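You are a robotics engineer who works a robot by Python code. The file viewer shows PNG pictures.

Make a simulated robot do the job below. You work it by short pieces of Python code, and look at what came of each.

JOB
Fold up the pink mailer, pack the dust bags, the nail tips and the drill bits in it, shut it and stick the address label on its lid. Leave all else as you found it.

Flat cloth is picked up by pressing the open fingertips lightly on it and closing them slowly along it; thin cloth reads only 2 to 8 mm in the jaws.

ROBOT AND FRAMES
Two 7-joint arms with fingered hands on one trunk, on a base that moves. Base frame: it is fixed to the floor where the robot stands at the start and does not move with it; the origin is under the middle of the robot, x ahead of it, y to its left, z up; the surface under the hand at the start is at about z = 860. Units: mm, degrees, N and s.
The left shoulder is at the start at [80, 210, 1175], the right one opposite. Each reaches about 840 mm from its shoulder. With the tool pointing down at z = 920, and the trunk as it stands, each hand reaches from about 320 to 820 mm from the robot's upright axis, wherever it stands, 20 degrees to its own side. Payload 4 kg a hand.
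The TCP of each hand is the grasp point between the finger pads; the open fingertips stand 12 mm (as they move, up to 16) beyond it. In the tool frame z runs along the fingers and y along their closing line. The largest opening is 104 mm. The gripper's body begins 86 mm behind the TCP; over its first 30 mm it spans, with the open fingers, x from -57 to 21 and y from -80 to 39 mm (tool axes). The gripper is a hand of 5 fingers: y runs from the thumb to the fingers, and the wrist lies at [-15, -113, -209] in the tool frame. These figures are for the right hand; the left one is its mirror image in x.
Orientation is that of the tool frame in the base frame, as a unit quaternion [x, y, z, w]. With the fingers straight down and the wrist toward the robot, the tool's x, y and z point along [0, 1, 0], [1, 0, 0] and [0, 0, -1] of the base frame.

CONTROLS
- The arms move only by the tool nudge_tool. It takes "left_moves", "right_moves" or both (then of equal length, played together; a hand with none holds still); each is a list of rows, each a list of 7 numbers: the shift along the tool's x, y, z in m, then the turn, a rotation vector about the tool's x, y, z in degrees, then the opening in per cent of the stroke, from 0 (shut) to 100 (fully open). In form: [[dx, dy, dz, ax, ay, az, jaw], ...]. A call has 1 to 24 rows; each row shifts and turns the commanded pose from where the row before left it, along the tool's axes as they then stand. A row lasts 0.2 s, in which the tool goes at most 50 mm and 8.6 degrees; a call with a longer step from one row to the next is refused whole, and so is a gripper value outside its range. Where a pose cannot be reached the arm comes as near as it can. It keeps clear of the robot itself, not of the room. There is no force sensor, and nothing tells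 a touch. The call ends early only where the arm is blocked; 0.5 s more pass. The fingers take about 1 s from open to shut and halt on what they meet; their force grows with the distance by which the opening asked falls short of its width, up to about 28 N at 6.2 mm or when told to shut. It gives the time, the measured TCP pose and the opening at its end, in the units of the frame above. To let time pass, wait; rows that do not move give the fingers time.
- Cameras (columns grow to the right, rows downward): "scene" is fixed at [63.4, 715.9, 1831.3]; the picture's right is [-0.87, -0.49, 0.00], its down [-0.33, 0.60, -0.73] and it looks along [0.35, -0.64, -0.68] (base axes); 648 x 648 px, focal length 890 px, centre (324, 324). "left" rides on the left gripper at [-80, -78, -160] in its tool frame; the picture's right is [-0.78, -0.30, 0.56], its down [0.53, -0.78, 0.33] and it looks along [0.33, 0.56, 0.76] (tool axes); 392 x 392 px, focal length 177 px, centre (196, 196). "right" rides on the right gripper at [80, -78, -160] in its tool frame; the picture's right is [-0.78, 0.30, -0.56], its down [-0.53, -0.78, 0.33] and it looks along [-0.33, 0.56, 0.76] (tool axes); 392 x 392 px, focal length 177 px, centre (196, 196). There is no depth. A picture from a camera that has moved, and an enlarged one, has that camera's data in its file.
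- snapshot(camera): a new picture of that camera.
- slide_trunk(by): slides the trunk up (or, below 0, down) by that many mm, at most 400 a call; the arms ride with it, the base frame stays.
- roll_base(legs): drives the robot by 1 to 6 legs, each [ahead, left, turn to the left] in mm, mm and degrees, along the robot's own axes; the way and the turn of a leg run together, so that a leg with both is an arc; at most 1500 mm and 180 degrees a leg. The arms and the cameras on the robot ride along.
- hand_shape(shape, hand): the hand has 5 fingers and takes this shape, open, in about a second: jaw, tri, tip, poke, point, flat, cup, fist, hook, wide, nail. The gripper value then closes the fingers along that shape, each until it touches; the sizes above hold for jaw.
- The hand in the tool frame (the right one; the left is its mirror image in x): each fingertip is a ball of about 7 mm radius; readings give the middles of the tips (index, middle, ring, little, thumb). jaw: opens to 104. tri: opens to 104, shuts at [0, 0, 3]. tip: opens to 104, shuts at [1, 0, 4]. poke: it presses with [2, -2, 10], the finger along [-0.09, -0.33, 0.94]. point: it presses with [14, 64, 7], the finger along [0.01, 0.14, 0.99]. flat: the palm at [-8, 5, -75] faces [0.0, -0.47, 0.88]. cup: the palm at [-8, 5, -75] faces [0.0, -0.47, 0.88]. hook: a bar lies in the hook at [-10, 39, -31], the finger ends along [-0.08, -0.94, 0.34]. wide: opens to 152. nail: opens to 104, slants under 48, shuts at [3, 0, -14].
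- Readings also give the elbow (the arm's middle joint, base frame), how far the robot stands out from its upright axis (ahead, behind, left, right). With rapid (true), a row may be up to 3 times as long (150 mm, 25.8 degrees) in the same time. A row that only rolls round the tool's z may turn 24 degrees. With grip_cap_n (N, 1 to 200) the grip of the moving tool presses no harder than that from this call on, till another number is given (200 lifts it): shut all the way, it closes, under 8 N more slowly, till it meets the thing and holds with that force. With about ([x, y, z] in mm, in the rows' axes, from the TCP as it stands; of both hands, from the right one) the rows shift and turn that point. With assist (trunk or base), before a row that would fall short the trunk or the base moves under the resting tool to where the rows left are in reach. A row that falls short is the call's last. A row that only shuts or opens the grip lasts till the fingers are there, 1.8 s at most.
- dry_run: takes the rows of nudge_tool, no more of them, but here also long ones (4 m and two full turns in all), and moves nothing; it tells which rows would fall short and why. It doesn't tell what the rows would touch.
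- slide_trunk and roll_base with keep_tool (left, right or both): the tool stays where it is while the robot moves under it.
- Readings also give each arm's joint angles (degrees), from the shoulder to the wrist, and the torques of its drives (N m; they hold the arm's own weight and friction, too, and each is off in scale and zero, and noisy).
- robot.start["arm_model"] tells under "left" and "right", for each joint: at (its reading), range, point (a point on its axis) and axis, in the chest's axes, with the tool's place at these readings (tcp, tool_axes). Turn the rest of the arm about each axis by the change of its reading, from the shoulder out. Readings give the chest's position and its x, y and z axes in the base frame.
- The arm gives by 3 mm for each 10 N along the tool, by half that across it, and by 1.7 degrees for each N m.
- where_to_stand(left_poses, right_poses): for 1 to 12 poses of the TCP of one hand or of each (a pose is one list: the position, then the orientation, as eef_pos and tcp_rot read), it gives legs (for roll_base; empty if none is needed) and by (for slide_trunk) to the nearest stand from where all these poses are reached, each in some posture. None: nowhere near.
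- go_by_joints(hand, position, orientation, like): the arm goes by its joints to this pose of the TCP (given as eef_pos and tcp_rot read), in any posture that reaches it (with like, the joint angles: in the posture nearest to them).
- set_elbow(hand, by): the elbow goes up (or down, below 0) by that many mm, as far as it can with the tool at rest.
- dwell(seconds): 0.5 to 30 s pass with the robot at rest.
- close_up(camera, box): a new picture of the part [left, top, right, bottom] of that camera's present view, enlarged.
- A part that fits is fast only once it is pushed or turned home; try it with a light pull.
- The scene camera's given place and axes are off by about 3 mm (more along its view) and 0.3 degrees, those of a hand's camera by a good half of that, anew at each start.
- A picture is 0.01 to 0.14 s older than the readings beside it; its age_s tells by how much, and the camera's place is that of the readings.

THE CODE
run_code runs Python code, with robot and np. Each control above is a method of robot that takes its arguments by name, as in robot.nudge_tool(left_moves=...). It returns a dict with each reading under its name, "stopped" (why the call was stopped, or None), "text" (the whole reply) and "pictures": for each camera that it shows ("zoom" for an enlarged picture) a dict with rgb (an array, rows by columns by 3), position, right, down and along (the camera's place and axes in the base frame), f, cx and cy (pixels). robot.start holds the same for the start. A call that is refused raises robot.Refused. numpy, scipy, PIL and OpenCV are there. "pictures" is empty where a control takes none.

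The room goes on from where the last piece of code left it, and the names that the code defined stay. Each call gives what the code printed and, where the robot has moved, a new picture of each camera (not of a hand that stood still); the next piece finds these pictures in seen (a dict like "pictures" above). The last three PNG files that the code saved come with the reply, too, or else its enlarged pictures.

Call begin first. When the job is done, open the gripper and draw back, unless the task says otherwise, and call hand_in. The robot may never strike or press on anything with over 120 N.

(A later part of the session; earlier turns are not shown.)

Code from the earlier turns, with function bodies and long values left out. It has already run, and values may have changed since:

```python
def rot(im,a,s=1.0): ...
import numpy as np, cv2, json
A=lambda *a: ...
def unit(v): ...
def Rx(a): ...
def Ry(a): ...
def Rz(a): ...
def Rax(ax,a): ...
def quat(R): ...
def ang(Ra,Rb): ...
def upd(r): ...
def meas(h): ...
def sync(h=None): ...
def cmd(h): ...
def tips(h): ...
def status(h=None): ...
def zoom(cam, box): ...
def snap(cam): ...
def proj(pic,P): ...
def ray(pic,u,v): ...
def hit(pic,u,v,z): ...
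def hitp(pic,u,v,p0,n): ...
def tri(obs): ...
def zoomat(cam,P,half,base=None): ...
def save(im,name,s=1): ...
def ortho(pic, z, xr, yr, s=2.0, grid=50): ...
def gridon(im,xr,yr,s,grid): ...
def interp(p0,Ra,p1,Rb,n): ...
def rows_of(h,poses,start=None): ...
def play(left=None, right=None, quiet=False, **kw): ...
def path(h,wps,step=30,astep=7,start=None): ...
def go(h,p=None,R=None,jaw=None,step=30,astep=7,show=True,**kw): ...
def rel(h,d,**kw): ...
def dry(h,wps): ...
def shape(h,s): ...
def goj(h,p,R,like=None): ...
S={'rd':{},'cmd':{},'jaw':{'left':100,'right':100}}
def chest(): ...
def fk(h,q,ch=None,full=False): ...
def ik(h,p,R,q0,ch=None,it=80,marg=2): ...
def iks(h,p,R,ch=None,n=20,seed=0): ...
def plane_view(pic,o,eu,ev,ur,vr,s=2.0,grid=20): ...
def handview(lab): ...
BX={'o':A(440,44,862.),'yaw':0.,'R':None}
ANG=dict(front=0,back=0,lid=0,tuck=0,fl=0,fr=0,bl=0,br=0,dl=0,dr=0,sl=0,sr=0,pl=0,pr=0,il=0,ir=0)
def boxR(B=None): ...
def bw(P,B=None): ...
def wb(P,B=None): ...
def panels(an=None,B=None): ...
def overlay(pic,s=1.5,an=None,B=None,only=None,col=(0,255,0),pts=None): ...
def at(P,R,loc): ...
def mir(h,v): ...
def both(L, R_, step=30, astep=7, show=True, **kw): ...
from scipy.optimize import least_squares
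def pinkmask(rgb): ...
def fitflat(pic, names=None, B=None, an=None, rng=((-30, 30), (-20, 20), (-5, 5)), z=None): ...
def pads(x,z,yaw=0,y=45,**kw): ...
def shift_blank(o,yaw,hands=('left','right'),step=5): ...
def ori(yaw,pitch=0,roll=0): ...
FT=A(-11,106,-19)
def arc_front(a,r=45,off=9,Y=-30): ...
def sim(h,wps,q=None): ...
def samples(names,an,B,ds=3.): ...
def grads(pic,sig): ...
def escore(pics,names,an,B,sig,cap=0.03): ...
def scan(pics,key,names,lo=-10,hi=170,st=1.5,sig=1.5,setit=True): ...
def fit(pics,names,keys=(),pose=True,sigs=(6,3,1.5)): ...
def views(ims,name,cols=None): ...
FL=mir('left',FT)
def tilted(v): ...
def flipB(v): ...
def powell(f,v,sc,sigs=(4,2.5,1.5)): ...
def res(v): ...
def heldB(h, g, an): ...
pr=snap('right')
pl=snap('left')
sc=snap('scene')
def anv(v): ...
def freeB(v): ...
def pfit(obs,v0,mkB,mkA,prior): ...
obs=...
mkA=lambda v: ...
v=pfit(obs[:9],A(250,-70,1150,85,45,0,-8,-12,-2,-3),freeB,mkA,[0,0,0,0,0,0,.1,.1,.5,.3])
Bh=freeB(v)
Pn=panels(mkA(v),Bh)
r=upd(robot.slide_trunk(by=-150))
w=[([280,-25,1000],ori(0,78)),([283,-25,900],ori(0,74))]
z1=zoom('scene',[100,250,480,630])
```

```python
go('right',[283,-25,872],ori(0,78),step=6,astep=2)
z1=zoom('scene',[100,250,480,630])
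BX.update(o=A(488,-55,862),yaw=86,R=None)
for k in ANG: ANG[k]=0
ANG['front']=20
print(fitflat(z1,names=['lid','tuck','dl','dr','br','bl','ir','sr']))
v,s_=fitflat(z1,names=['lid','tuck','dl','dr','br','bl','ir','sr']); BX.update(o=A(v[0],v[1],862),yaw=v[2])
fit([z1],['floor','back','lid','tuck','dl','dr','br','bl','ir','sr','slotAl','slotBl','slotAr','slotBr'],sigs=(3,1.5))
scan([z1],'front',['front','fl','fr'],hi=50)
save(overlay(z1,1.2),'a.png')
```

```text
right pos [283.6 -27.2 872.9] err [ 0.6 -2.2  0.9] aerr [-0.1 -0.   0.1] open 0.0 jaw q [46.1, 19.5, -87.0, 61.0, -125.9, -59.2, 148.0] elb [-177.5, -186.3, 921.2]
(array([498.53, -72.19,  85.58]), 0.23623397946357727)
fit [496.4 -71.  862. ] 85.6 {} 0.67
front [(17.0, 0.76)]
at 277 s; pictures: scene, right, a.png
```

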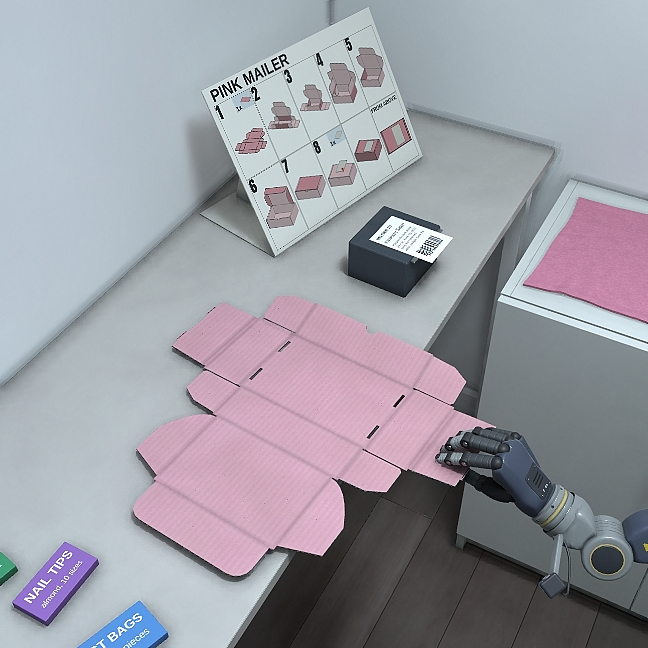

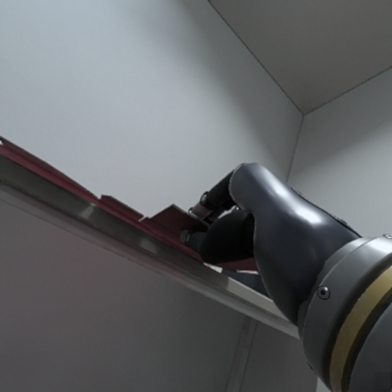

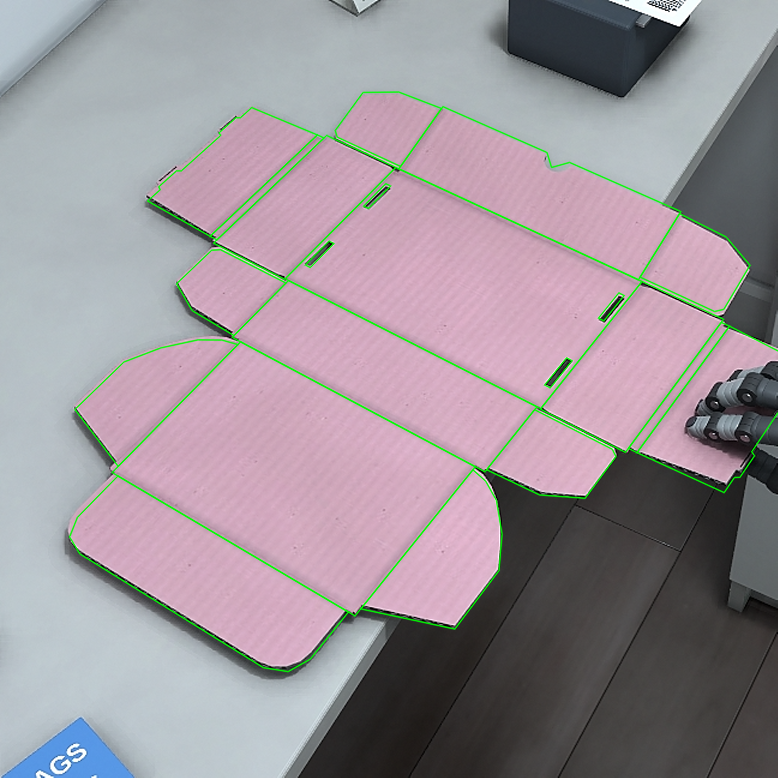

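```python
p,R=cmd('right'); loc=wb(p); B2=dict(o=A(487,-38,862),yaw=90)
go('right',bw(loc,B2)+A(0,0,-3),Rz(4.4)@ori(0,82),step=4,astep=1)
p,R=cmd('right')
play(right=[(p,R,j) for j in (5,10,20,30,40,50,50)])
z1=zoom('scene',[100,250,480,630]); BX.update(B2)
nmflat=['floor','back','lid','tuck','dl','dr','br','bl','ir','sr','slotAl','slotBl','slotAr','slotBr']
fit([z1],nmflat,sigs=(6,3,1.5))
go('right',p+A(-75,0,5),step=10)
z1=zoom('scene',[100,250,480,630]); fit([z1],nmflat,sigs=(3,1.5)); scan([z1],'front',['front','fl','fr'],hi=50)
save(overlay(z1,1.2),'a.png')
```

```text
right pos [270.9  -8.4 868.7] err [ 0.2 -0.  -0.3] aerr [-0.4 -0.2 -0.1] open 0.0 jaw q [42.9, 20.5, -88.2, 56.0, -129.7, -65.8, 153.8] elb [-174.8, -189.0, 926.2]
fit [488.  -35.3 862. ] 90.5 {} 0.63
right pos [197.3  -7.2 873.8] err [ 1.6  1.2 -0.2] aerr [-0.1 -0.2  0.1] open 49.8 jaw q [77.0, 19.6, -125.1, 69.6, -128.6, -68.8, 147.5] elb [-226.3, -216.8, 928.0]
fit [486.8 -35.5 862. ] 90.7 {} 0.64
front [(18.5, 0.76)]
at 285 s; pictures: scene, right, a.png
```

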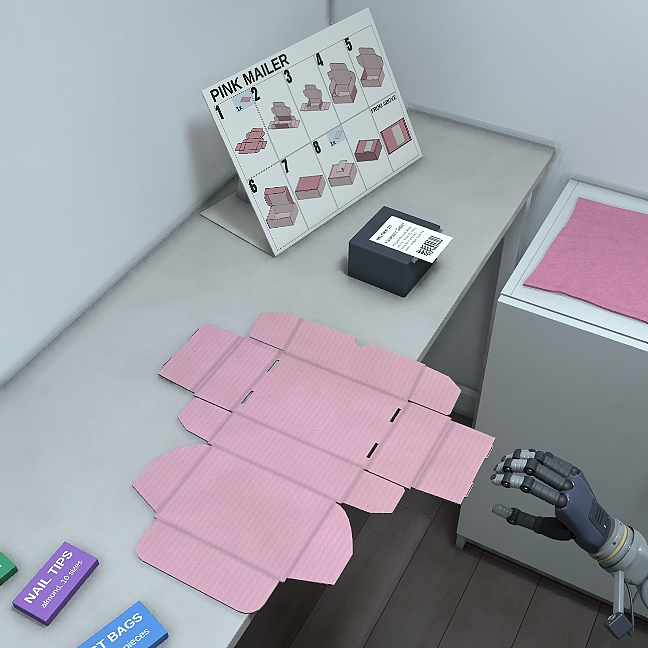

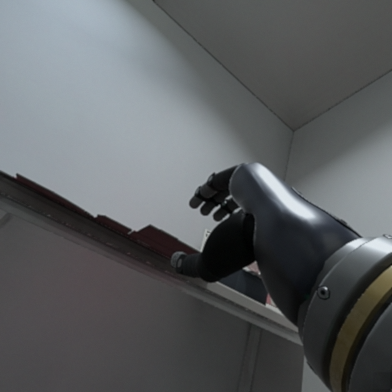

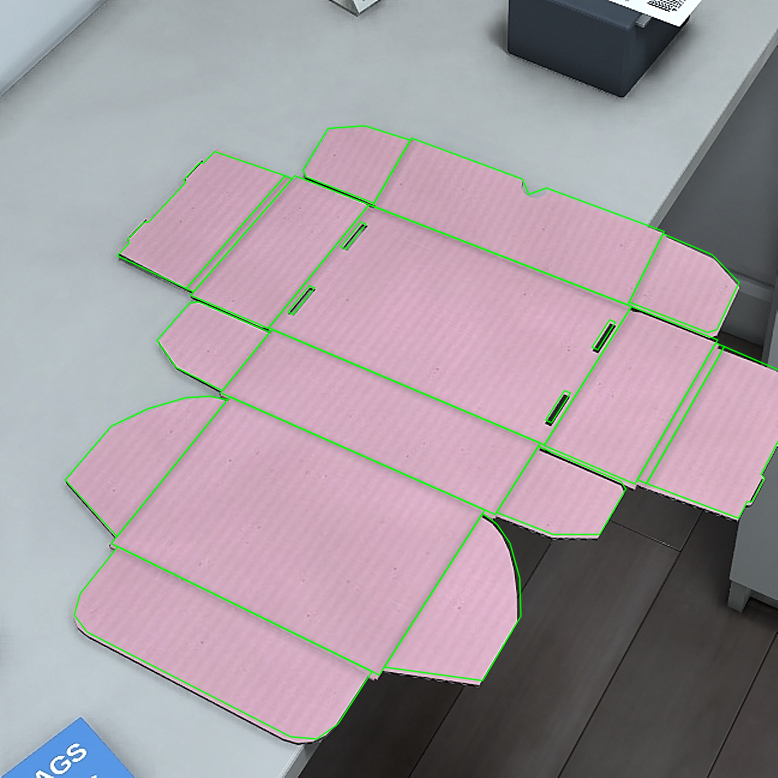

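```python
def flatR(F,N):
    F=unit(F); N=unit(A(N)-(A(N)@F)*F); f=unit([0,0.73,0.68]); n=A(0,-f[2],f[1])
    return np.c_[F,N,np.cross(F,N)]@np.c_[f,n,np.cross(f,n)].T
def push_back(th,r,Y,lead=20,roll=None,off=8):
    a=np.radians(th); u=A(np.cos(a),0,np.sin(a)); n=A(-np.sin(a),0,np.cos(a))
    P=A(70,Y,0)+r*u-off*n
    a=np.radians(th if roll is None else roll); n=A(-np.sin(a),0,np.cos(a))
    F=A(0,-1,0)*np.cos(np.radians(lead))+n*np.sin(np.radians(lead))
    R=boxR()@flatR(F,n); return at(bw(P),R,FL),R
Rh=Rz(BX['yaw'])@ori(-15,18); ph=at(bw([42,55,-3]),Rh,FT)
wl=[push_back(-10,130,115,12,20),push_back(15,130,100,12,25),push_back(40,110,70,15),push_back(65,70,60,20),push_back(90,55,60,20),push_back(135,55,60,20,115)]
for ch in [(A(-240,60,1080),np.eye(3)),(A(-240,60,1000),np.eye(3))]:
    print([ (round(m),q.round(0).tolist(),e.round(0).tolist()) for m,q,e in iks('right',ph,Rh,ch,n=10)[:2]])
    for m,q,e in iks('left',*wl[0],ch,n=14)[:4]:
        s=[q.round(0).tolist()]
        for p,R in wl[1:]: q,er=ik('left',p,R,q,ch)
        print(round(m),s,e.round(0),q.round(0),round(er))
```

```text
[(28, [18.0, 60.0, -19.0, 38.0, -109.0, 87.0, 101.0], [75.0, -231.0, 916.0]), (21, [8.0, 60.0, 9.0, 38.0, 48.0, -94.0, -83.0], [84.0, -181.0, 912.0])]
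36 [[57.0, 29.0, -111.0, 89.0, -98.0, -54.0, -80.0]] [-94. 409. 822.] [   8.   92. -123.   91.   -7.  -54. -170.] 0
34 [[73.0, 13.0, -109.0, 89.0, -121.0, -38.0, -72.0]] [-159.  348.  789.] [   8.   92. -123.   91.   -7.  -54. -170.] 0
30 [[48.0, 41.0, -117.0, 89.0, 95.0, 67.0, 100.0]] [-38. 434. 860.] [ 16.  46. -77.  91. 162.  44. -48.] 6
20 [[-87.0, -6.0, 58.0, 89.0, 44.0, 32.0, 116.0]] [-182.  311.  783.] [ 13.  40. -67.  91. -13. -43. 118.] 0
[(22, [18.0, 66.0, -18.0, 43.0, -109.0, 93.0, 110.0], [90.0, -236.0, 863.0]), (14, [7.0, 66.0, 11.0, 43.0, -134.0, 101.0, 105.0], [101.0, -179.0, 860.0])]
42 [[55.0, 33.0, -105.0, 103.0, -83.0, -49.0, -97.0]] [-82. 419. 751.] [   8.  108. -122.   96.    7.  -50. -170.] 0
39 [[43.0, -1.0, -64.0, 103.0, -125.0, -16.0, -82.0]] [-186.  274.  700.] [   8.  108. -122.   96.    7.  -50. -170.] 0
38 [[50.0, 43.0, -109.0, 103.0, 104.0, 60.0, 85.0]] [-42. 443. 785.] [ -74.   44.   54.   96.  162.   50. -134.] 40
29 [[78.0, 3.0, -103.0, 103.0, -115.0, -20.0, -89.0]] [-177.  296.  701.] [ 105.  -47. -110.   94. -162.   43. -170.] 42
at 285 s; pictures: none, as the robot has not moved
```

```python
go('right',[150,-120,1060],ori(20,40),show=False)
go('left',[80,450,1050],ori(-20,20),show=False)
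r=upd(robot.roll_base(legs=[[90,-50,0]])); r=upd(robot.slide_trunk(by=-90)); sync(); print(S['rd']['robot x, y, heading'],S['rd']['chest position'])
shape('right','flat'); shape('left','flat')
q,e=ik('right',ph+A(0,0,120),Rh,[35,70,-70,60,90,-70,-30]); print(q,e)
goj('right',ph+A(0,0,120),Rh,like=q)
go('right',at(bw([42,55,20]),Rh,FT),step=20,show=False)
go('right',at(bw([42,55,-4]),Rh,FT),step=5); print(wb(tips('right')).round(0),S['rd']['right_joint torques'])
wl=[push_back(-12,130,118,12,35),push_back(15,130,100,12,35),push_back(40,110,70,15,45),push_back(65,70,60,20),push_back(90,55,60,20,85),push_back(135,55,60,20,105)]
for seed in ([48,41,-117,89,95,67,100],[16,46,-77,91,162,44,-48],[13,40,-67,91,-13,-43,118],[57,29,-111,89,-98,-54,-80]):
    q=A(seed); o=[]
    for p,R in wl[::-1]: q,er=ik('left',p,R,q); o.append((q.round(0).astype(int).tolist(),round(er)))
    print(o[0],o[2],o[-1])
```

```text
[-223.6, 53.1, -0.2] [-221.5, 54.8, 1121.5]
[ 32.31  72.24 -57.97  50.92 105.51 -77.75 -66.26] 0.21262866650095022
right pos [397.9 -82.4 929.2] err [0.7 1.1 1. ] aerr [0.1 0.  0.1] open 0.0 flat q [33.6, 73.6, -61.4, 52.2, 108.8, -76.3, -65.9] elb [86.2, -327.8, 1025.8]
right pos [396.5 -84.2 811.8] err [-0.7 -0.7  4.6] aerr [ 1.2 -0.3 -0.2] open 0.0 flat q [31.4, 62.5, -62.0, 44.1, 106.7, -71.3, -80.2] elb [71.3, -304.7, 971.9]
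[[ 37.  81.   8.]
 [ 42.  55.   8.]
 [ 26.  38.   8.]
 [ -6.  23.   8.]
 [ -0. 121.  13.]] [-1.43, 10.33, 1.59, 3.88, -0.36, -0.07, -0.17]
([19, 63, -106, 90, 150, 49, -1], 0) ([38, 44, -101, 90, 102, 38, 52], 0) ([61, 32, -122, 85, 79, 56, 93], 0)
([20, 35, -77, 90, 150, 34, -39], 0) ([-12, 8, -12, 90, 145, -5, -31], 0) ([-105, 30, 121, 85, 120, -43, -4], 0)
([15, 27, -65, 90, -27, -30, 128], 0) ([-5, 9, -19, 90, -24, 5, 139], 0) ([-31, -7, 9, 85, 20, 31, 124], 0)
([16, 73, -115, 90, -27, -54, -169], 0) ([33, 56, -111, 90, -68, -51, -123], 0) ([51, 41, -125, 85, -89, -67, -88], 0)
at 301 s; pictures: scene, right, left
```

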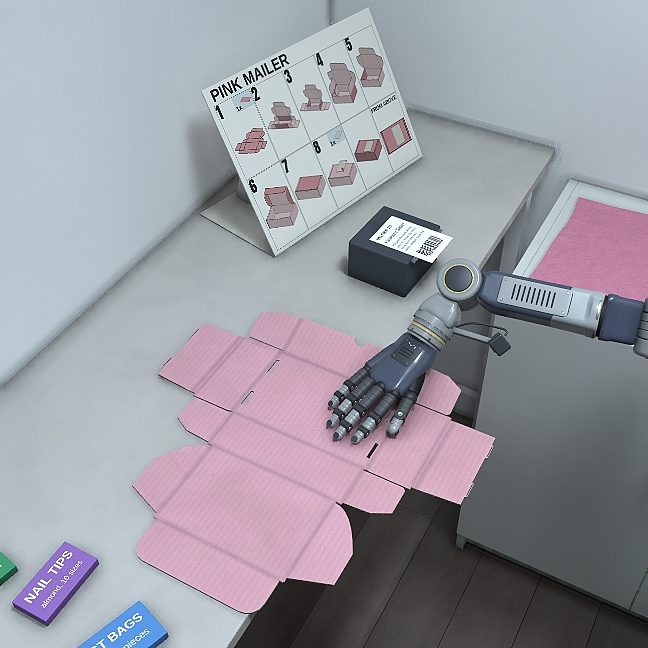

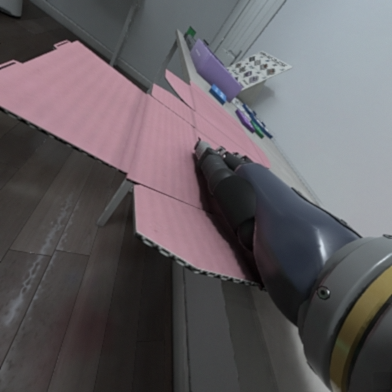

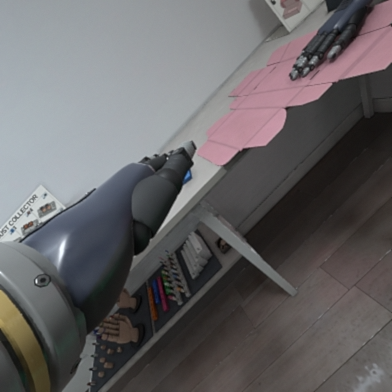

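```python
p0,R_=push_back(-16,130,215,12,35)
q,e=ik('left',p0,R_,[61,32,-122,85,79,56,93]); print(p0,q,e)
goj('left',p0,R_,like=q); print(wb(tips('left')).round(0))
wl=[push_back(-16,130,118,12,35),push_back(0,130,112,12,35),push_back(15,130,100,12,35),push_back(28,120,80,14,40),push_back(40,110,70,15,45),push_back(52,90,62,18),push_back(65,70,60,20),push_back(78,58,60,20),push_back(90,55,60,20,85),push_back(105,55,60,20,95),push_back(120,55,60,20,100),push_back(135,55,60,20,105)]
print(dry('left',wl))
```

```text
[188.71 121.95 882.81] [  54.63   41.21 -145.     93.85   91.31   84.31   86.23] 2.345916155403594
Traceback (most recent call last):
  File "code53", line 3, in <module>
    goj('left',p0,R_,like=q); print(wb(tips('left')).round(0))
    ~~~^^^^^^^^^^^^^^^^^^^^^
Refused: it found no way there; nothing moved
at 301 s; pictures: scene
```

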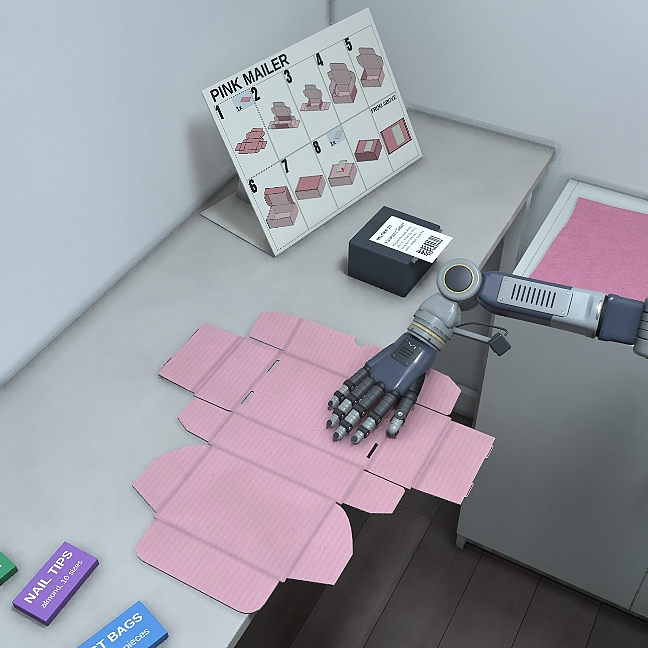

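```python
status('left')
wl=[push_back(-16,130,118,12,35),push_back(0,130,112,12,35),push_back(15,130,100,12,35),push_back(28,120,80,14,40),push_back(40,110,70,15,45),push_back(52,90,62,18),push_back(65,70,60,20),push_back(78,58,60,20),push_back(90,55,60,20,85),push_back(105,55,60,20,95),push_back(120,55,60,20,100),push_back(135,55,60,20,105)]
pre=[push_back(10,330,200,20,90),push_back(-10,240,190,15,50),push_back(-16,140,180,12,35)]
print(dry('left',pre+wl)); sim('left',pre+wl[:1]); sim('left',pre+wl)
```

```text
left pos [172.6 398.2 960.9] err [ 0.7  1.  -0.7] aerr [-0.1  0.1 -0. ] open 0.0 flat q [89.2, 36.4, -41.1, 121.4, 73.2, -92.7, -22.6] elb [-152.3, 430.1, 867.8]
every row is in reach
left fingertips at the last pose, as now bent (base frame): [[416.0, -7.0, 925.0], [428.0, 3.0, 906.0], [419.0, 9.0, 884.0], [394.0, 17.0, 863.0], [372.0, -6.0, 956.0]]
sim left [100. -51. -48.  83.  87. -70.   1.] worst 0.5 elbow [-119.   26.  942.] wrist [ 80. 178. 775.]
sim left [ 95. -56. -81.  90.  32. -38. -16.] worst 0.5 elbow [-142.   16.  955.] wrist [149.  85. 926.]
at 301 s; pictures: scene
```

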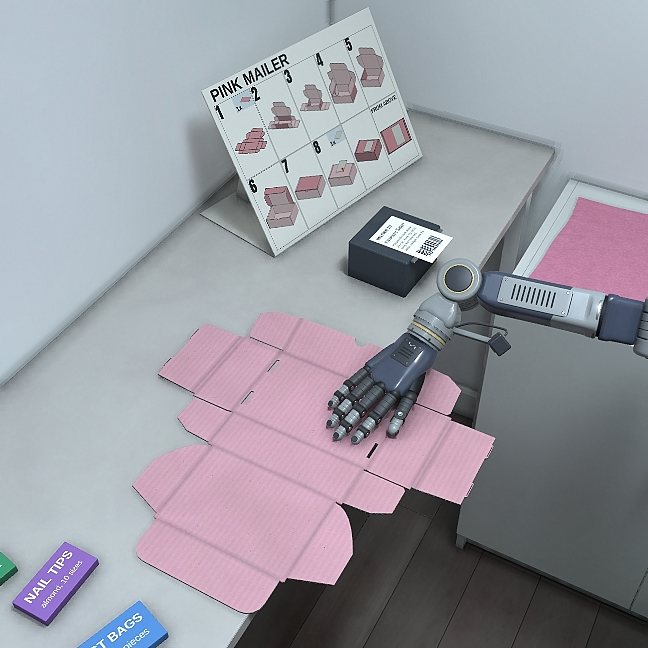

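```python
wl=[push_back(-16,130,118,12,35),push_back(0,130,112,12,35),push_back(15,130,100,12,35),push_back(28,120,80,14,40),push_back(40,110,70,15,45),push_back(52,90,62,18),push_back(65,72,60,20),push_back(78,62,60,20),push_back(90,60,60,20),push_back(105,60,60,20),push_back(120,60,60,20),push_back(135,60,60,20)]
print(dry('left',pre+wl))
play(left=path('left',pre)); status('left'); print(wb(tips('left')).round(0))
play(left=path('left',wl[:6],step=10,astep=4)); status(); print(wb(tips('left')).round(0),wb(tips('right')).round(0))
z1=zoom('scene',[100,250,480,630]); ANG['back']=50; save(overlay(z1,1.2),'a.png')
```

```text
every row is in reach
left fingertips at the last pose, as now bent (base frame): [[416.0, -19.0, 921.0], [428.0, -1.0, 910.0], [419.0, 15.0, 894.0], [394.0, 32.0, 880.0], [372.0, -34.0, 949.0]]
left pos [226.4 134.9 880.6] err [2.8 2.9 0.5] aerr [ 0.2  0.3 -0.1] open 0.0 flat q [87.5, -50.6, -36.2, 91.7, 93.5, -73.5, 3.8] elb [-166.3, 24.6, 940.3]
[[220. 190. -29.]
 [206. 179. -45.]
 [187. 187. -59.]
 [169. 212. -70.]
 [247. 235. -14.]]
left pos [338.7  60.2 972.9] err [ 3.1  7.9 -1.9] aerr [0.8 0.4 1.4] open 0.0 flat q [97.5, -46.2, -74.3, 91.6, 78.2, -47.9, 3.1] elb [-134.2, 41.6, 916.2]
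right pos [399.4 -85.5 812.6] err [ 2.2 -2.   5.4] aerr [ 1.9 -0.5 -0.9] open 0.0 flat q [31.6, 62.2, -61.5, 44.0, 107.1, -71.1, -80.3] elb [70.4, -307.0, 969.9]
[[157.  72.  81.]
 [143.  60.  65.]
 [129.  69.  46.]
 [117.  94.  28.]
 [177. 118. 104.]] [[ 35.  77.   8.]
 [ 38.  52.   5.]
 [ 23.  33.   8.]
 [ -8.  20.  10.]
 [ -2. 117.  14.]]
at 313 s; pictures: scene, left, a.png
```

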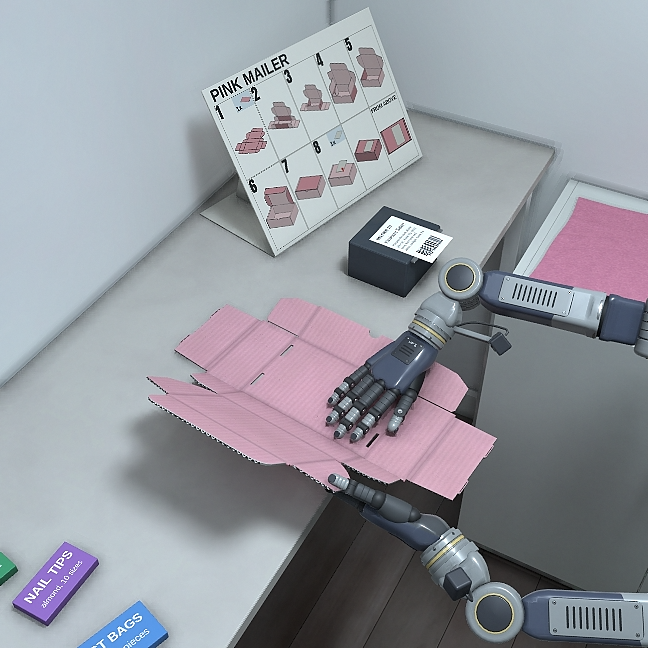

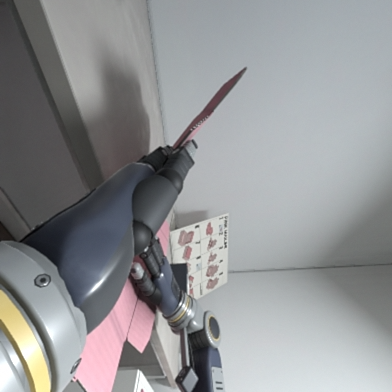

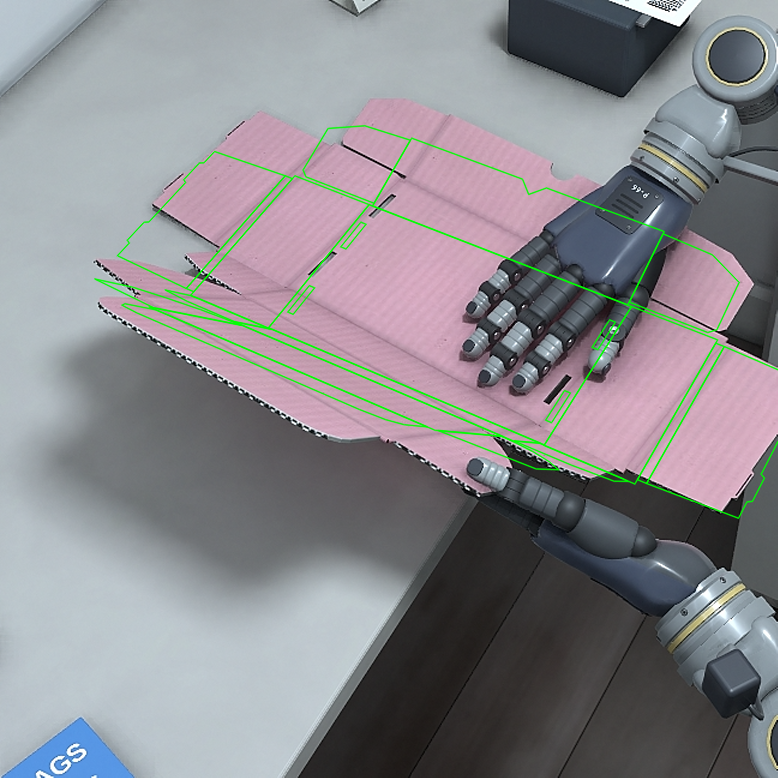

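```python
nmfl=['floor','ir','sr','slotAl','slotBl','slotAr','slotBr','front','fr']
BX.update(o=A(488,-55,862),yaw=86)
fit([z1],nmfl,keys=['front'],sigs=(6,3,1.5))
pl=snap('left'); pr=snap('right')
ANG.update(back=42,lid=3)
fit([z1,pr],['lid','tuck','dr','br','bl'],keys=['back','lid'],pose=False,sigs=(6,3,1.5))
views([overlay(z1,1.0),overlay(pr,1.65)],'a.png'); print(S['rd']['left_joint torques'],S['rd']['left_fingertips'])
```

```text
fit [491.8 -57.8 862. ] 82.8 {'front': 24.7} 0.59
fit [491.8 -57.8 862. ] 82.8 {'back': 37.4, 'lid': 7.1} 0.55
[-3.29, -9.79, -6.21, 0.64, -0.18, -2.04, 0.3] [[-11.7, 95.9, -25.5], [10.1, 105.8, -18.7], [33.5, 98.0, -23.9], [54.8, 75.8, -35.8], [-42.4, 56.4, -47.0]]
at 313 s; pictures: a.png
```

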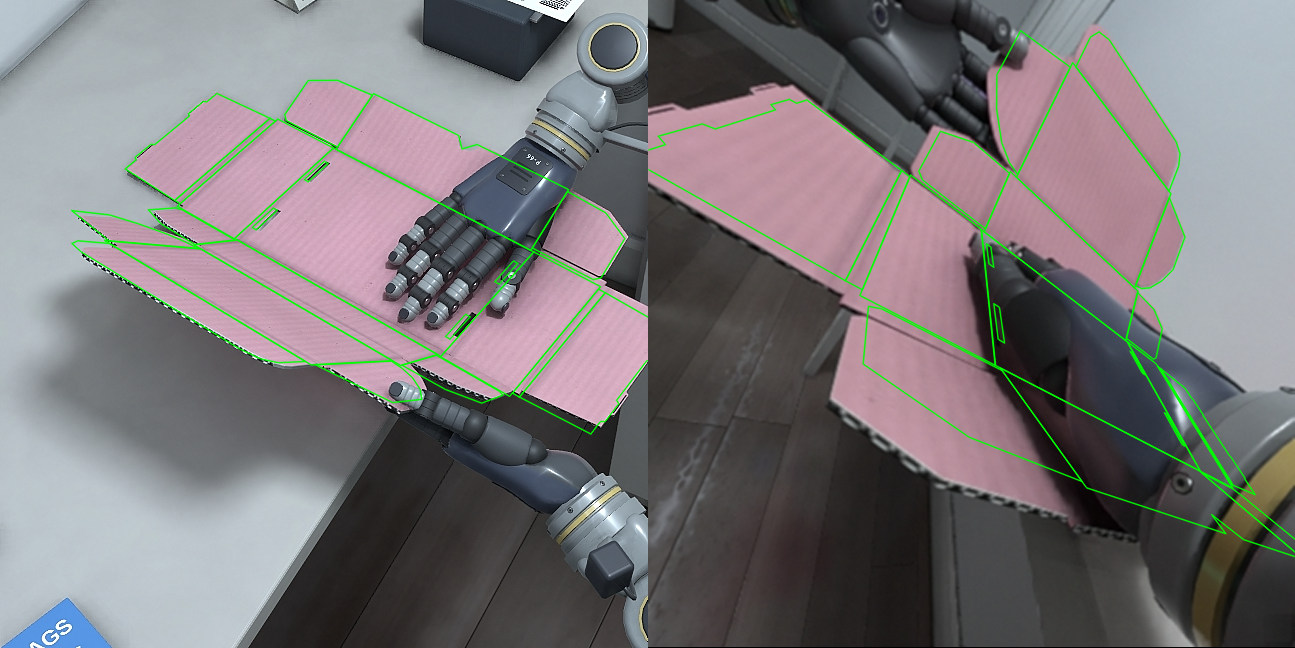

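```python
print(wb(tips('left')).round(0),wb(tips('right')).round(0))
wl=[push_back(52,105,75,18),push_back(65,105,75,18),push_back(80,105,75,18),push_back(95,105,75,18)]
play(left=path('left',wl,step=8,astep=4)); status(); 
def look(keys=('back','lid'),names=('lid','tuck','dr','br','bl','dl'),box=[100,250,480,630],cam='right',pose=True,nm=None):
    global z1,pc
    z1=zoom('scene',box); pc=snap(cam)
    if pose: fit([z1],nm or nmfl,sigs=(6,3,1.5))
    if keys: fit([z1,pc],list(names),keys=list(keys),pose=False,sigs=(8,4,2,1.5))
    views([overlay(z1,1.0),overlay(pc,1.65)],'a.png')
ANG.update(back=80,lid=12); look(); print(wb(tips('left')).round(0),wb(tips('right')).round(0))
```

```text
[[167. 101.  81.]
 [154.  87.  65.]
 [140.  94.  46.]
 [124. 117.  28.]
 [180. 149. 104.]] [[ 45.  89.   8.]
 [ 52.  64.   5.]
 [ 40.  43.   8.]
 [ 10.  26.  10.]
 [  3. 124.  14.]]
left pos [331.4 -26.1 972.9] err [0.6 5.1 0. ] aerr [ 0.5 -1.3  1.7] open 96.0 flat q [99.8, -41.9, -96.5, 99.5, 34.0, -46.2, 11.9] elb [-130.2, 65.9, 896.1]
right pos [400.1 -87.  812.6] err [ 2.9 -3.5  5.4] aerr [ 2.1 -0.4 -1.2] open 0.0 flat q [31.6, 62.3, -61.6, 43.9, 107.0, -70.9, -80.0] elb [71.8, -306.7, 973.3]
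fit [495.2 -74.1 862. ] 75.4 {} 0.3
fit [495.2 -74.1 862. ] 75.4 {'back': 62.2, 'lid': 40.4} 0.37
[[ 79. 105. 130.]
 [ 81.  93. 109.]
 [ 83. 103.  85.]
 [ 83. 128.  64.]
 [ 72. 150. 159.]] [[ 47. 100.   8.]
 [ 56.  76.   5.]
 [ 47.  54.   8.]
 [ 20.  33.   9.]
 [  1. 129.  14.]]
at 317 s; pictures: scene, left, a.png
```

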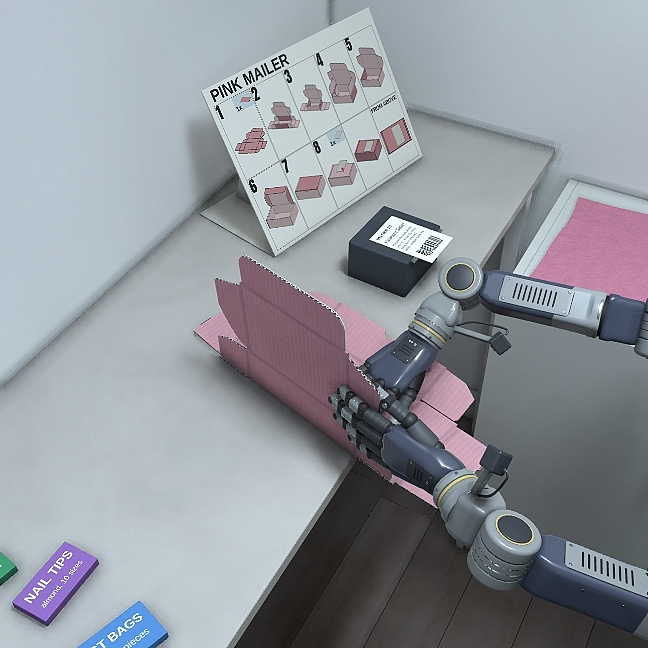

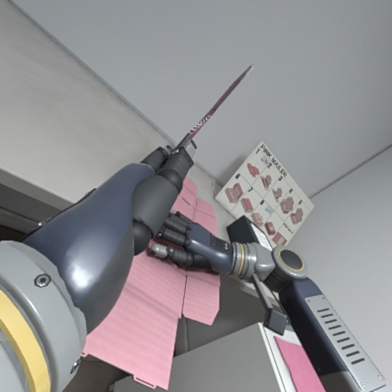

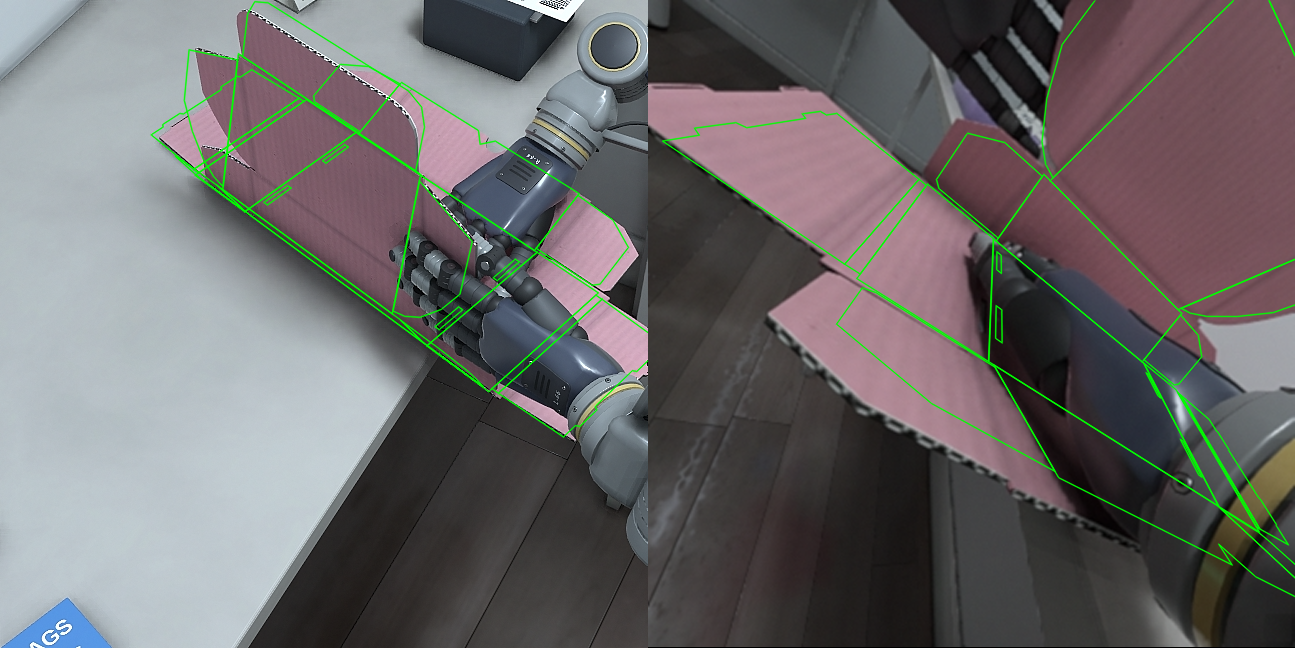

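```python
Bk=dict(BX); BX.update(o=A(491.8,-57.8,862),yaw=82.8)
wl=[push_back(80,105,75,18),push_back(65,105,78,16),push_back(50,108,80,12),push_back(44,108,85,8),push_back(44,108,190,8)]
play(left=path('left',wl,step=8,astep=4)); status(); BX.update(Bk)
go('right',cmd('right')[0]+A(0,0,25),step=5)
z1=zoom('scene',[100,250,480,630]); pc=snap('left')
BX.update(o=A(495,-70,862),yaw=79); ANG.update(back=35,lid=5,front=19)
look(cam='left')
```

```text
left pos [244.1  84.5 989.2] err [ 2.6  1.7 -4.6] aerr [0.2 0.9 0.1] open 0.0 flat q [38.4, -24.2, -47.8, 113.8, 93.8, -15.7, 25.6] elb [-259.7, 193.6, 851.6]
right pos [397.  -82.1 811.7] err [-0.2  1.4  4.5] aerr [ 1.9 -0.9  1. ] open 0.0 flat q [31.2, 62.4, -61.6, 44.0, 107.3, -72.0, -81.6] elb [68.9, -305.8, 972.5]
right pos [397.7 -84.3 833. ] err [ 0.5 -0.8  0.8] aerr [ 0.8 -0.3  0.1] open 0.0 flat q [32.0, 64.2, -61.5, 46.6, 105.9, -72.7, -76.9] elb [73.7, -310.8, 979.0]
fit [506.4 -76.8 862. ] 87.3 {} 0.19
fit [506.4 -76.8 862. ] 87.3 {'back': 47.9, 'lid': -21.4} 0.36
at 327 s; pictures: scene, right, left, a.png
```

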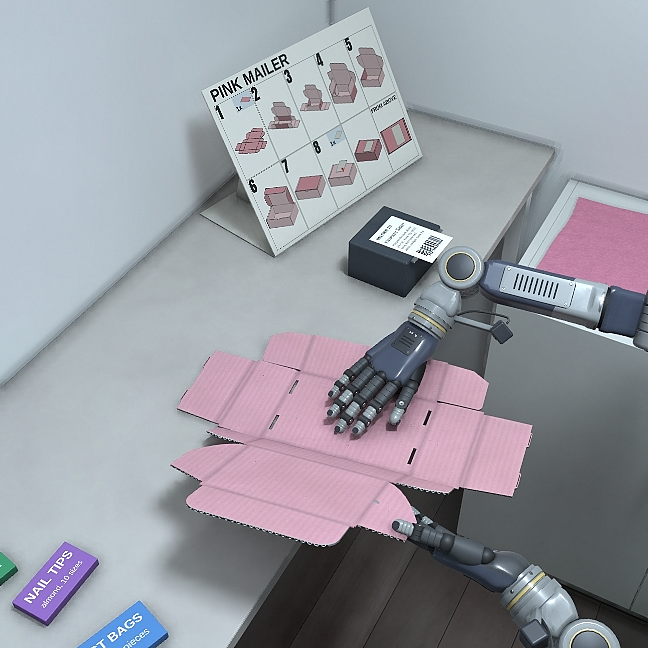

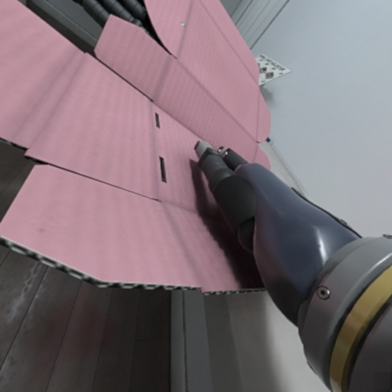

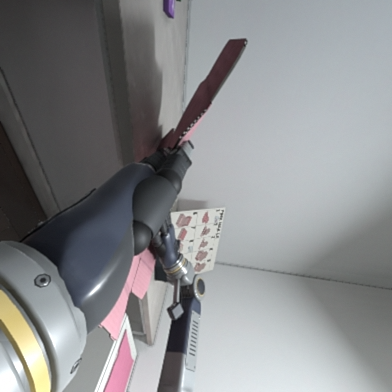

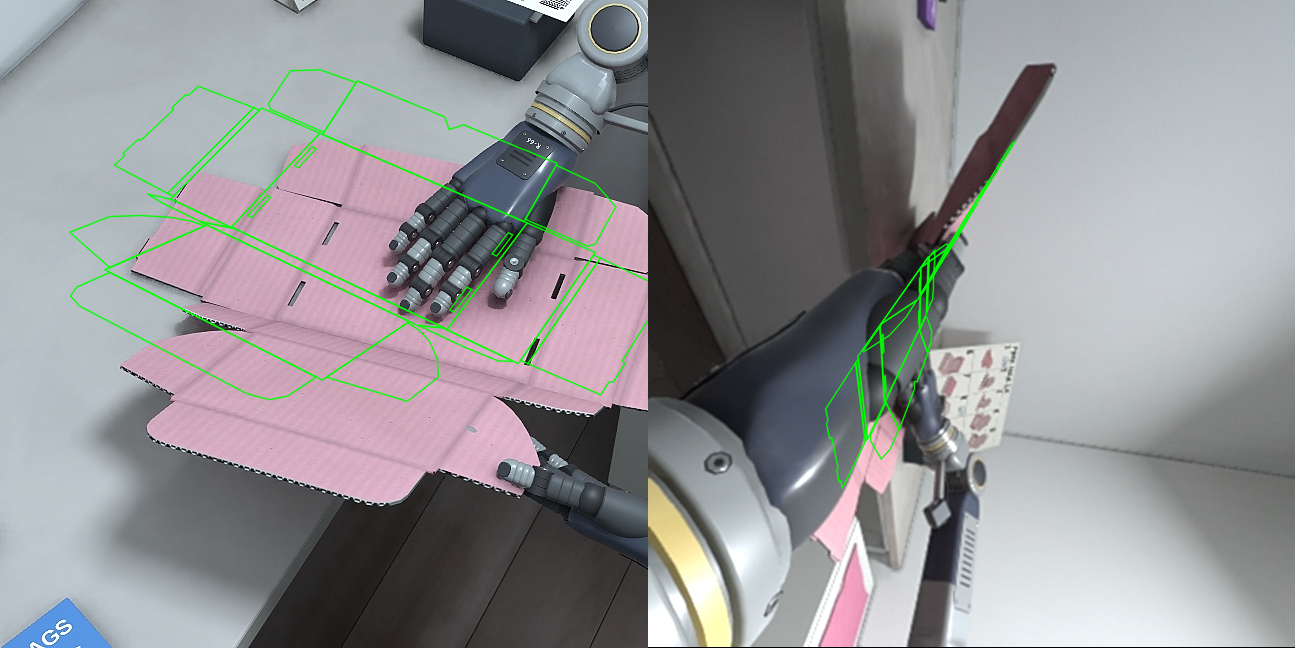

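```python
def slots(pic,pts):
    L=dict(Ar=(36.5,-102.2),Br=(-36.5,-102.2),Al=(36.5,102.2),Bl=(-36.5,102.2))
    a=A([L[k] for k in pts]); b=A([hit(pic,*pts[k],862)[:2] for k in pts])
    ac=a-a.mean(0); bc=b-b.mean(0); th=np.arctan2((ac[:,0]*bc[:,1]-ac[:,1]*bc[:,0]).sum(),(ac*bc).sum())
    R=Rz(np.degrees(th))[:2,:2]; o=b.mean(0)-R@a.mean(0); BX.update(o=A(o[0],o[1],862),yaw=np.degrees(th),R=None); print('slots',o.round(1),round(BX['yaw'],1),np.abs(b-(a@R.T+o)).max().round(1))
slots(z1,dict(Br=(331,233),Ar=(297,293),Bl=(558,286),Al=(532,352)))
print(tips('left').round(0),tips('right').round(0))
go('right',cmd('right')[0]+A(15,-10,15),step=5,show=False)
go('left',cmd('left')[0]+A(60,0,0),step=5)
z1=zoom('scene',[100,250,480,630]); save(z1,'a.png')
```

```text
slots [434.9 -31.6] 100.9 3.6
[[313. 137. 947.]
 [322. 122. 929.]
 [311. 107. 913.]
 [284.  92. 901.]
 [271. 161. 966.]] [[408.  -1. 888.]
 [433.  -0. 877.]
 [451.  -9. 889.]
 [465. -41. 891.]
 [367. -37. 895.]]
left pos [303.4  84.  991.6] err [ 1.9  1.2 -2.2] aerr [ 0.1  0.5 -0. ] open 0.0 flat q [40.9, -4.3, -58.3, 105.1, 82.3, -3.4, 49.2] elb [-177.2, 256.6, 822.6]
at 333 s; pictures: scene, right, left, a.png
```

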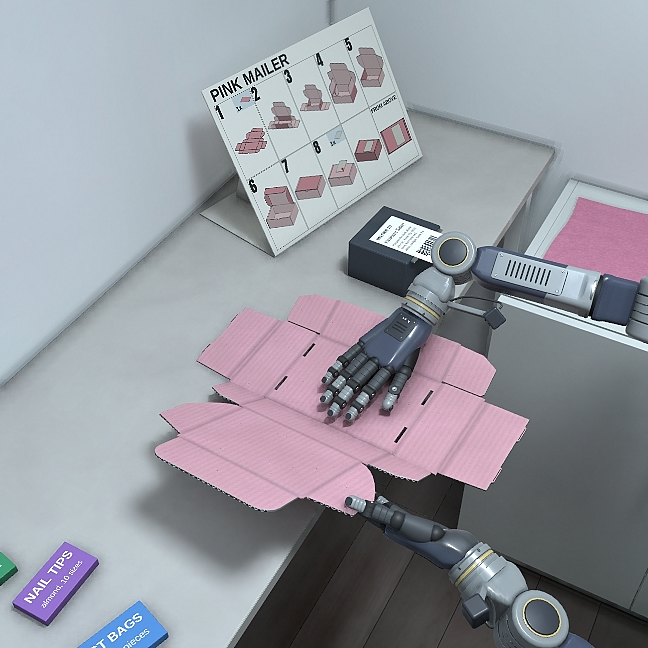

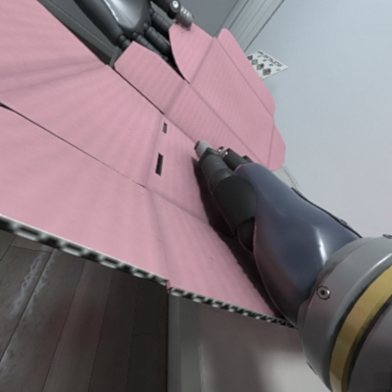

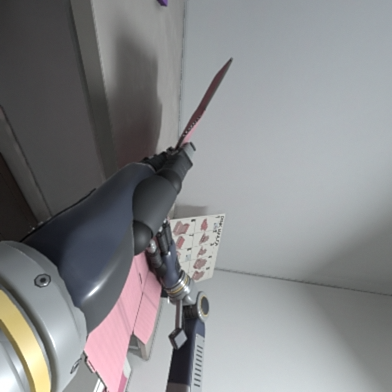

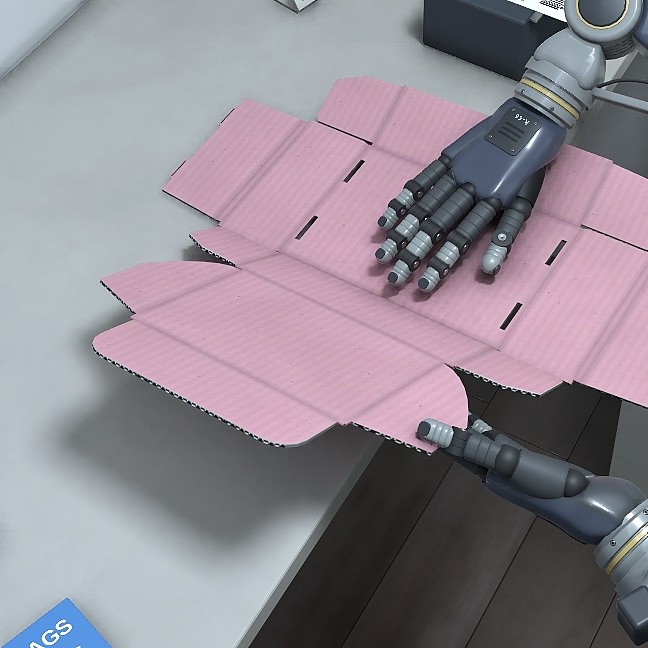

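```python
pr=snap('right'); pl=snap('left')
obs=[(z1,355,170,'slotBr',None),(z1,307,227,'slotAr',None),(z1,556,252,'slotBl',None),(z1,511,316,'slotAl',None),(pr,160,164,'slotBl',None),(pr,164,128,'slotAl',None),(z1,163,190,'ir',10),(z1,245,98,'ir',1),(z1,100,282,'dr',5),(z1,432,452,'dl',5),(z1,190,234,'br',3),(pr,115,67,'sl',2)]
mkA=lambda v:{**ANG,'front':19,'back':v[6],'lid':v[7],'dl':v[8]}
v=pfit(obs[:10],A(455,-45,870,90,0,5,40,0,0),freeB,mkA,[0,0,0,0,0,0,.02,.05,.1])
nmall=['floor','back','lid','tuck','dl','dr','bl','br','il','sl','ir','fr','front','slotAl','slotBl','slotAr','slotBr']
v,s_=powell(lambda v,sg:escore([z1,pr],nmall,mkA(v),freeB(v),sg),v,[1,1,1,.4,.4,.4,1,1,1],sigs=(3,1.5)); print(v,s_)
views([overlay(z1,1,mkA(v),freeB(v)),overlay(pr,1.65,mkA(v),freeB(v))],'a.png')
```

```text
[449.49 -61.02 888.09  84.69   4.56   7.07  36.36  -4.3    0.1 ] rms 1.63
[445.96 -60.92 891.13  84.28   6.25   6.99  36.01  -3.66  -8.39] 0.4881483845101532
at 333 s; pictures: a.png
```

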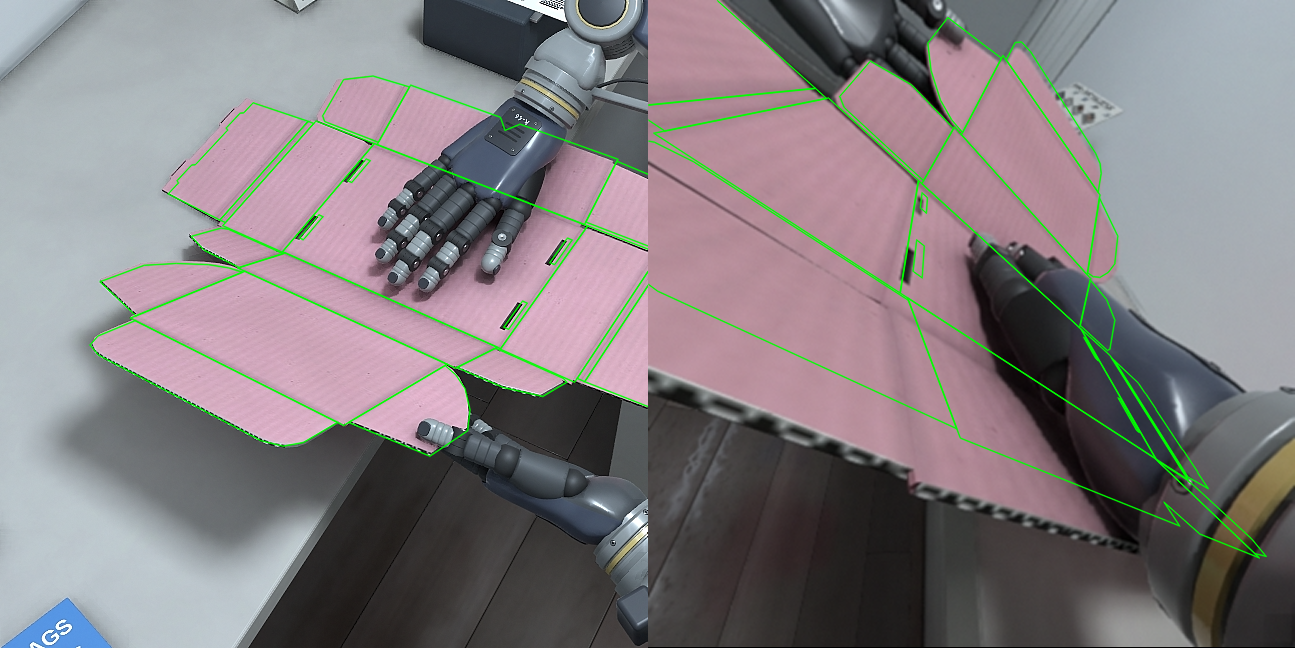

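```python
go('right',cmd('right')[0]+A(20,0,45),Rz(BX['yaw']*0+75)@ori(0,8),step=10,show=False)
p,R=cmd('left'); g=tips('left')[0]
Rn=Rz(6)@R; go('left',g+A(60,15,-8)+Rz(6)@(p-g),Rn,step=5,astep=1)
z1=zoom('scene',[100,250,480,630]); pr=snap('right')
v0=v.copy(); best=max([(escore([z1],nmall,mkA(u),freeB(u),6),u.tolist()) for u in [v0+A(dx,dy,-6,dyaw,-2,0,0,0,0) for dx in (30,42,54,66) for dy in (-20,-8,4,16,28) for dyaw in (-9,-5,-1,3,7)]])
v,s_=powell(lambda v,sg:escore([z1,pr],nmall,mkA(v),freeB(v),sg),A(best[1]),[1,1,1,.4,.4,.4,1,1,1],sigs=(5,3,1.5)); print(v,s_)
views([overlay(z1,1,mkA(v),freeB(v)),overlay(pr,1.65,mkA(v),freeB(v))],'a.png')
```

```text
left pos [371.5  92.8 983.7] err [ 3.6  2.3 -2.1] aerr [0.1 0.6 0. ] open 96.2 flat q [30.6, 15.3, -59.8, 92.8, 94.1, 16.8, 50.5] elb [-93.7, 313.0, 829.2]
[509.26 -51.97 879.51  83.44   2.71   5.54  36.72  -3.03  -7.71] 0.516939827809334
at 338 s; pictures: scene, right, left, a.png
```

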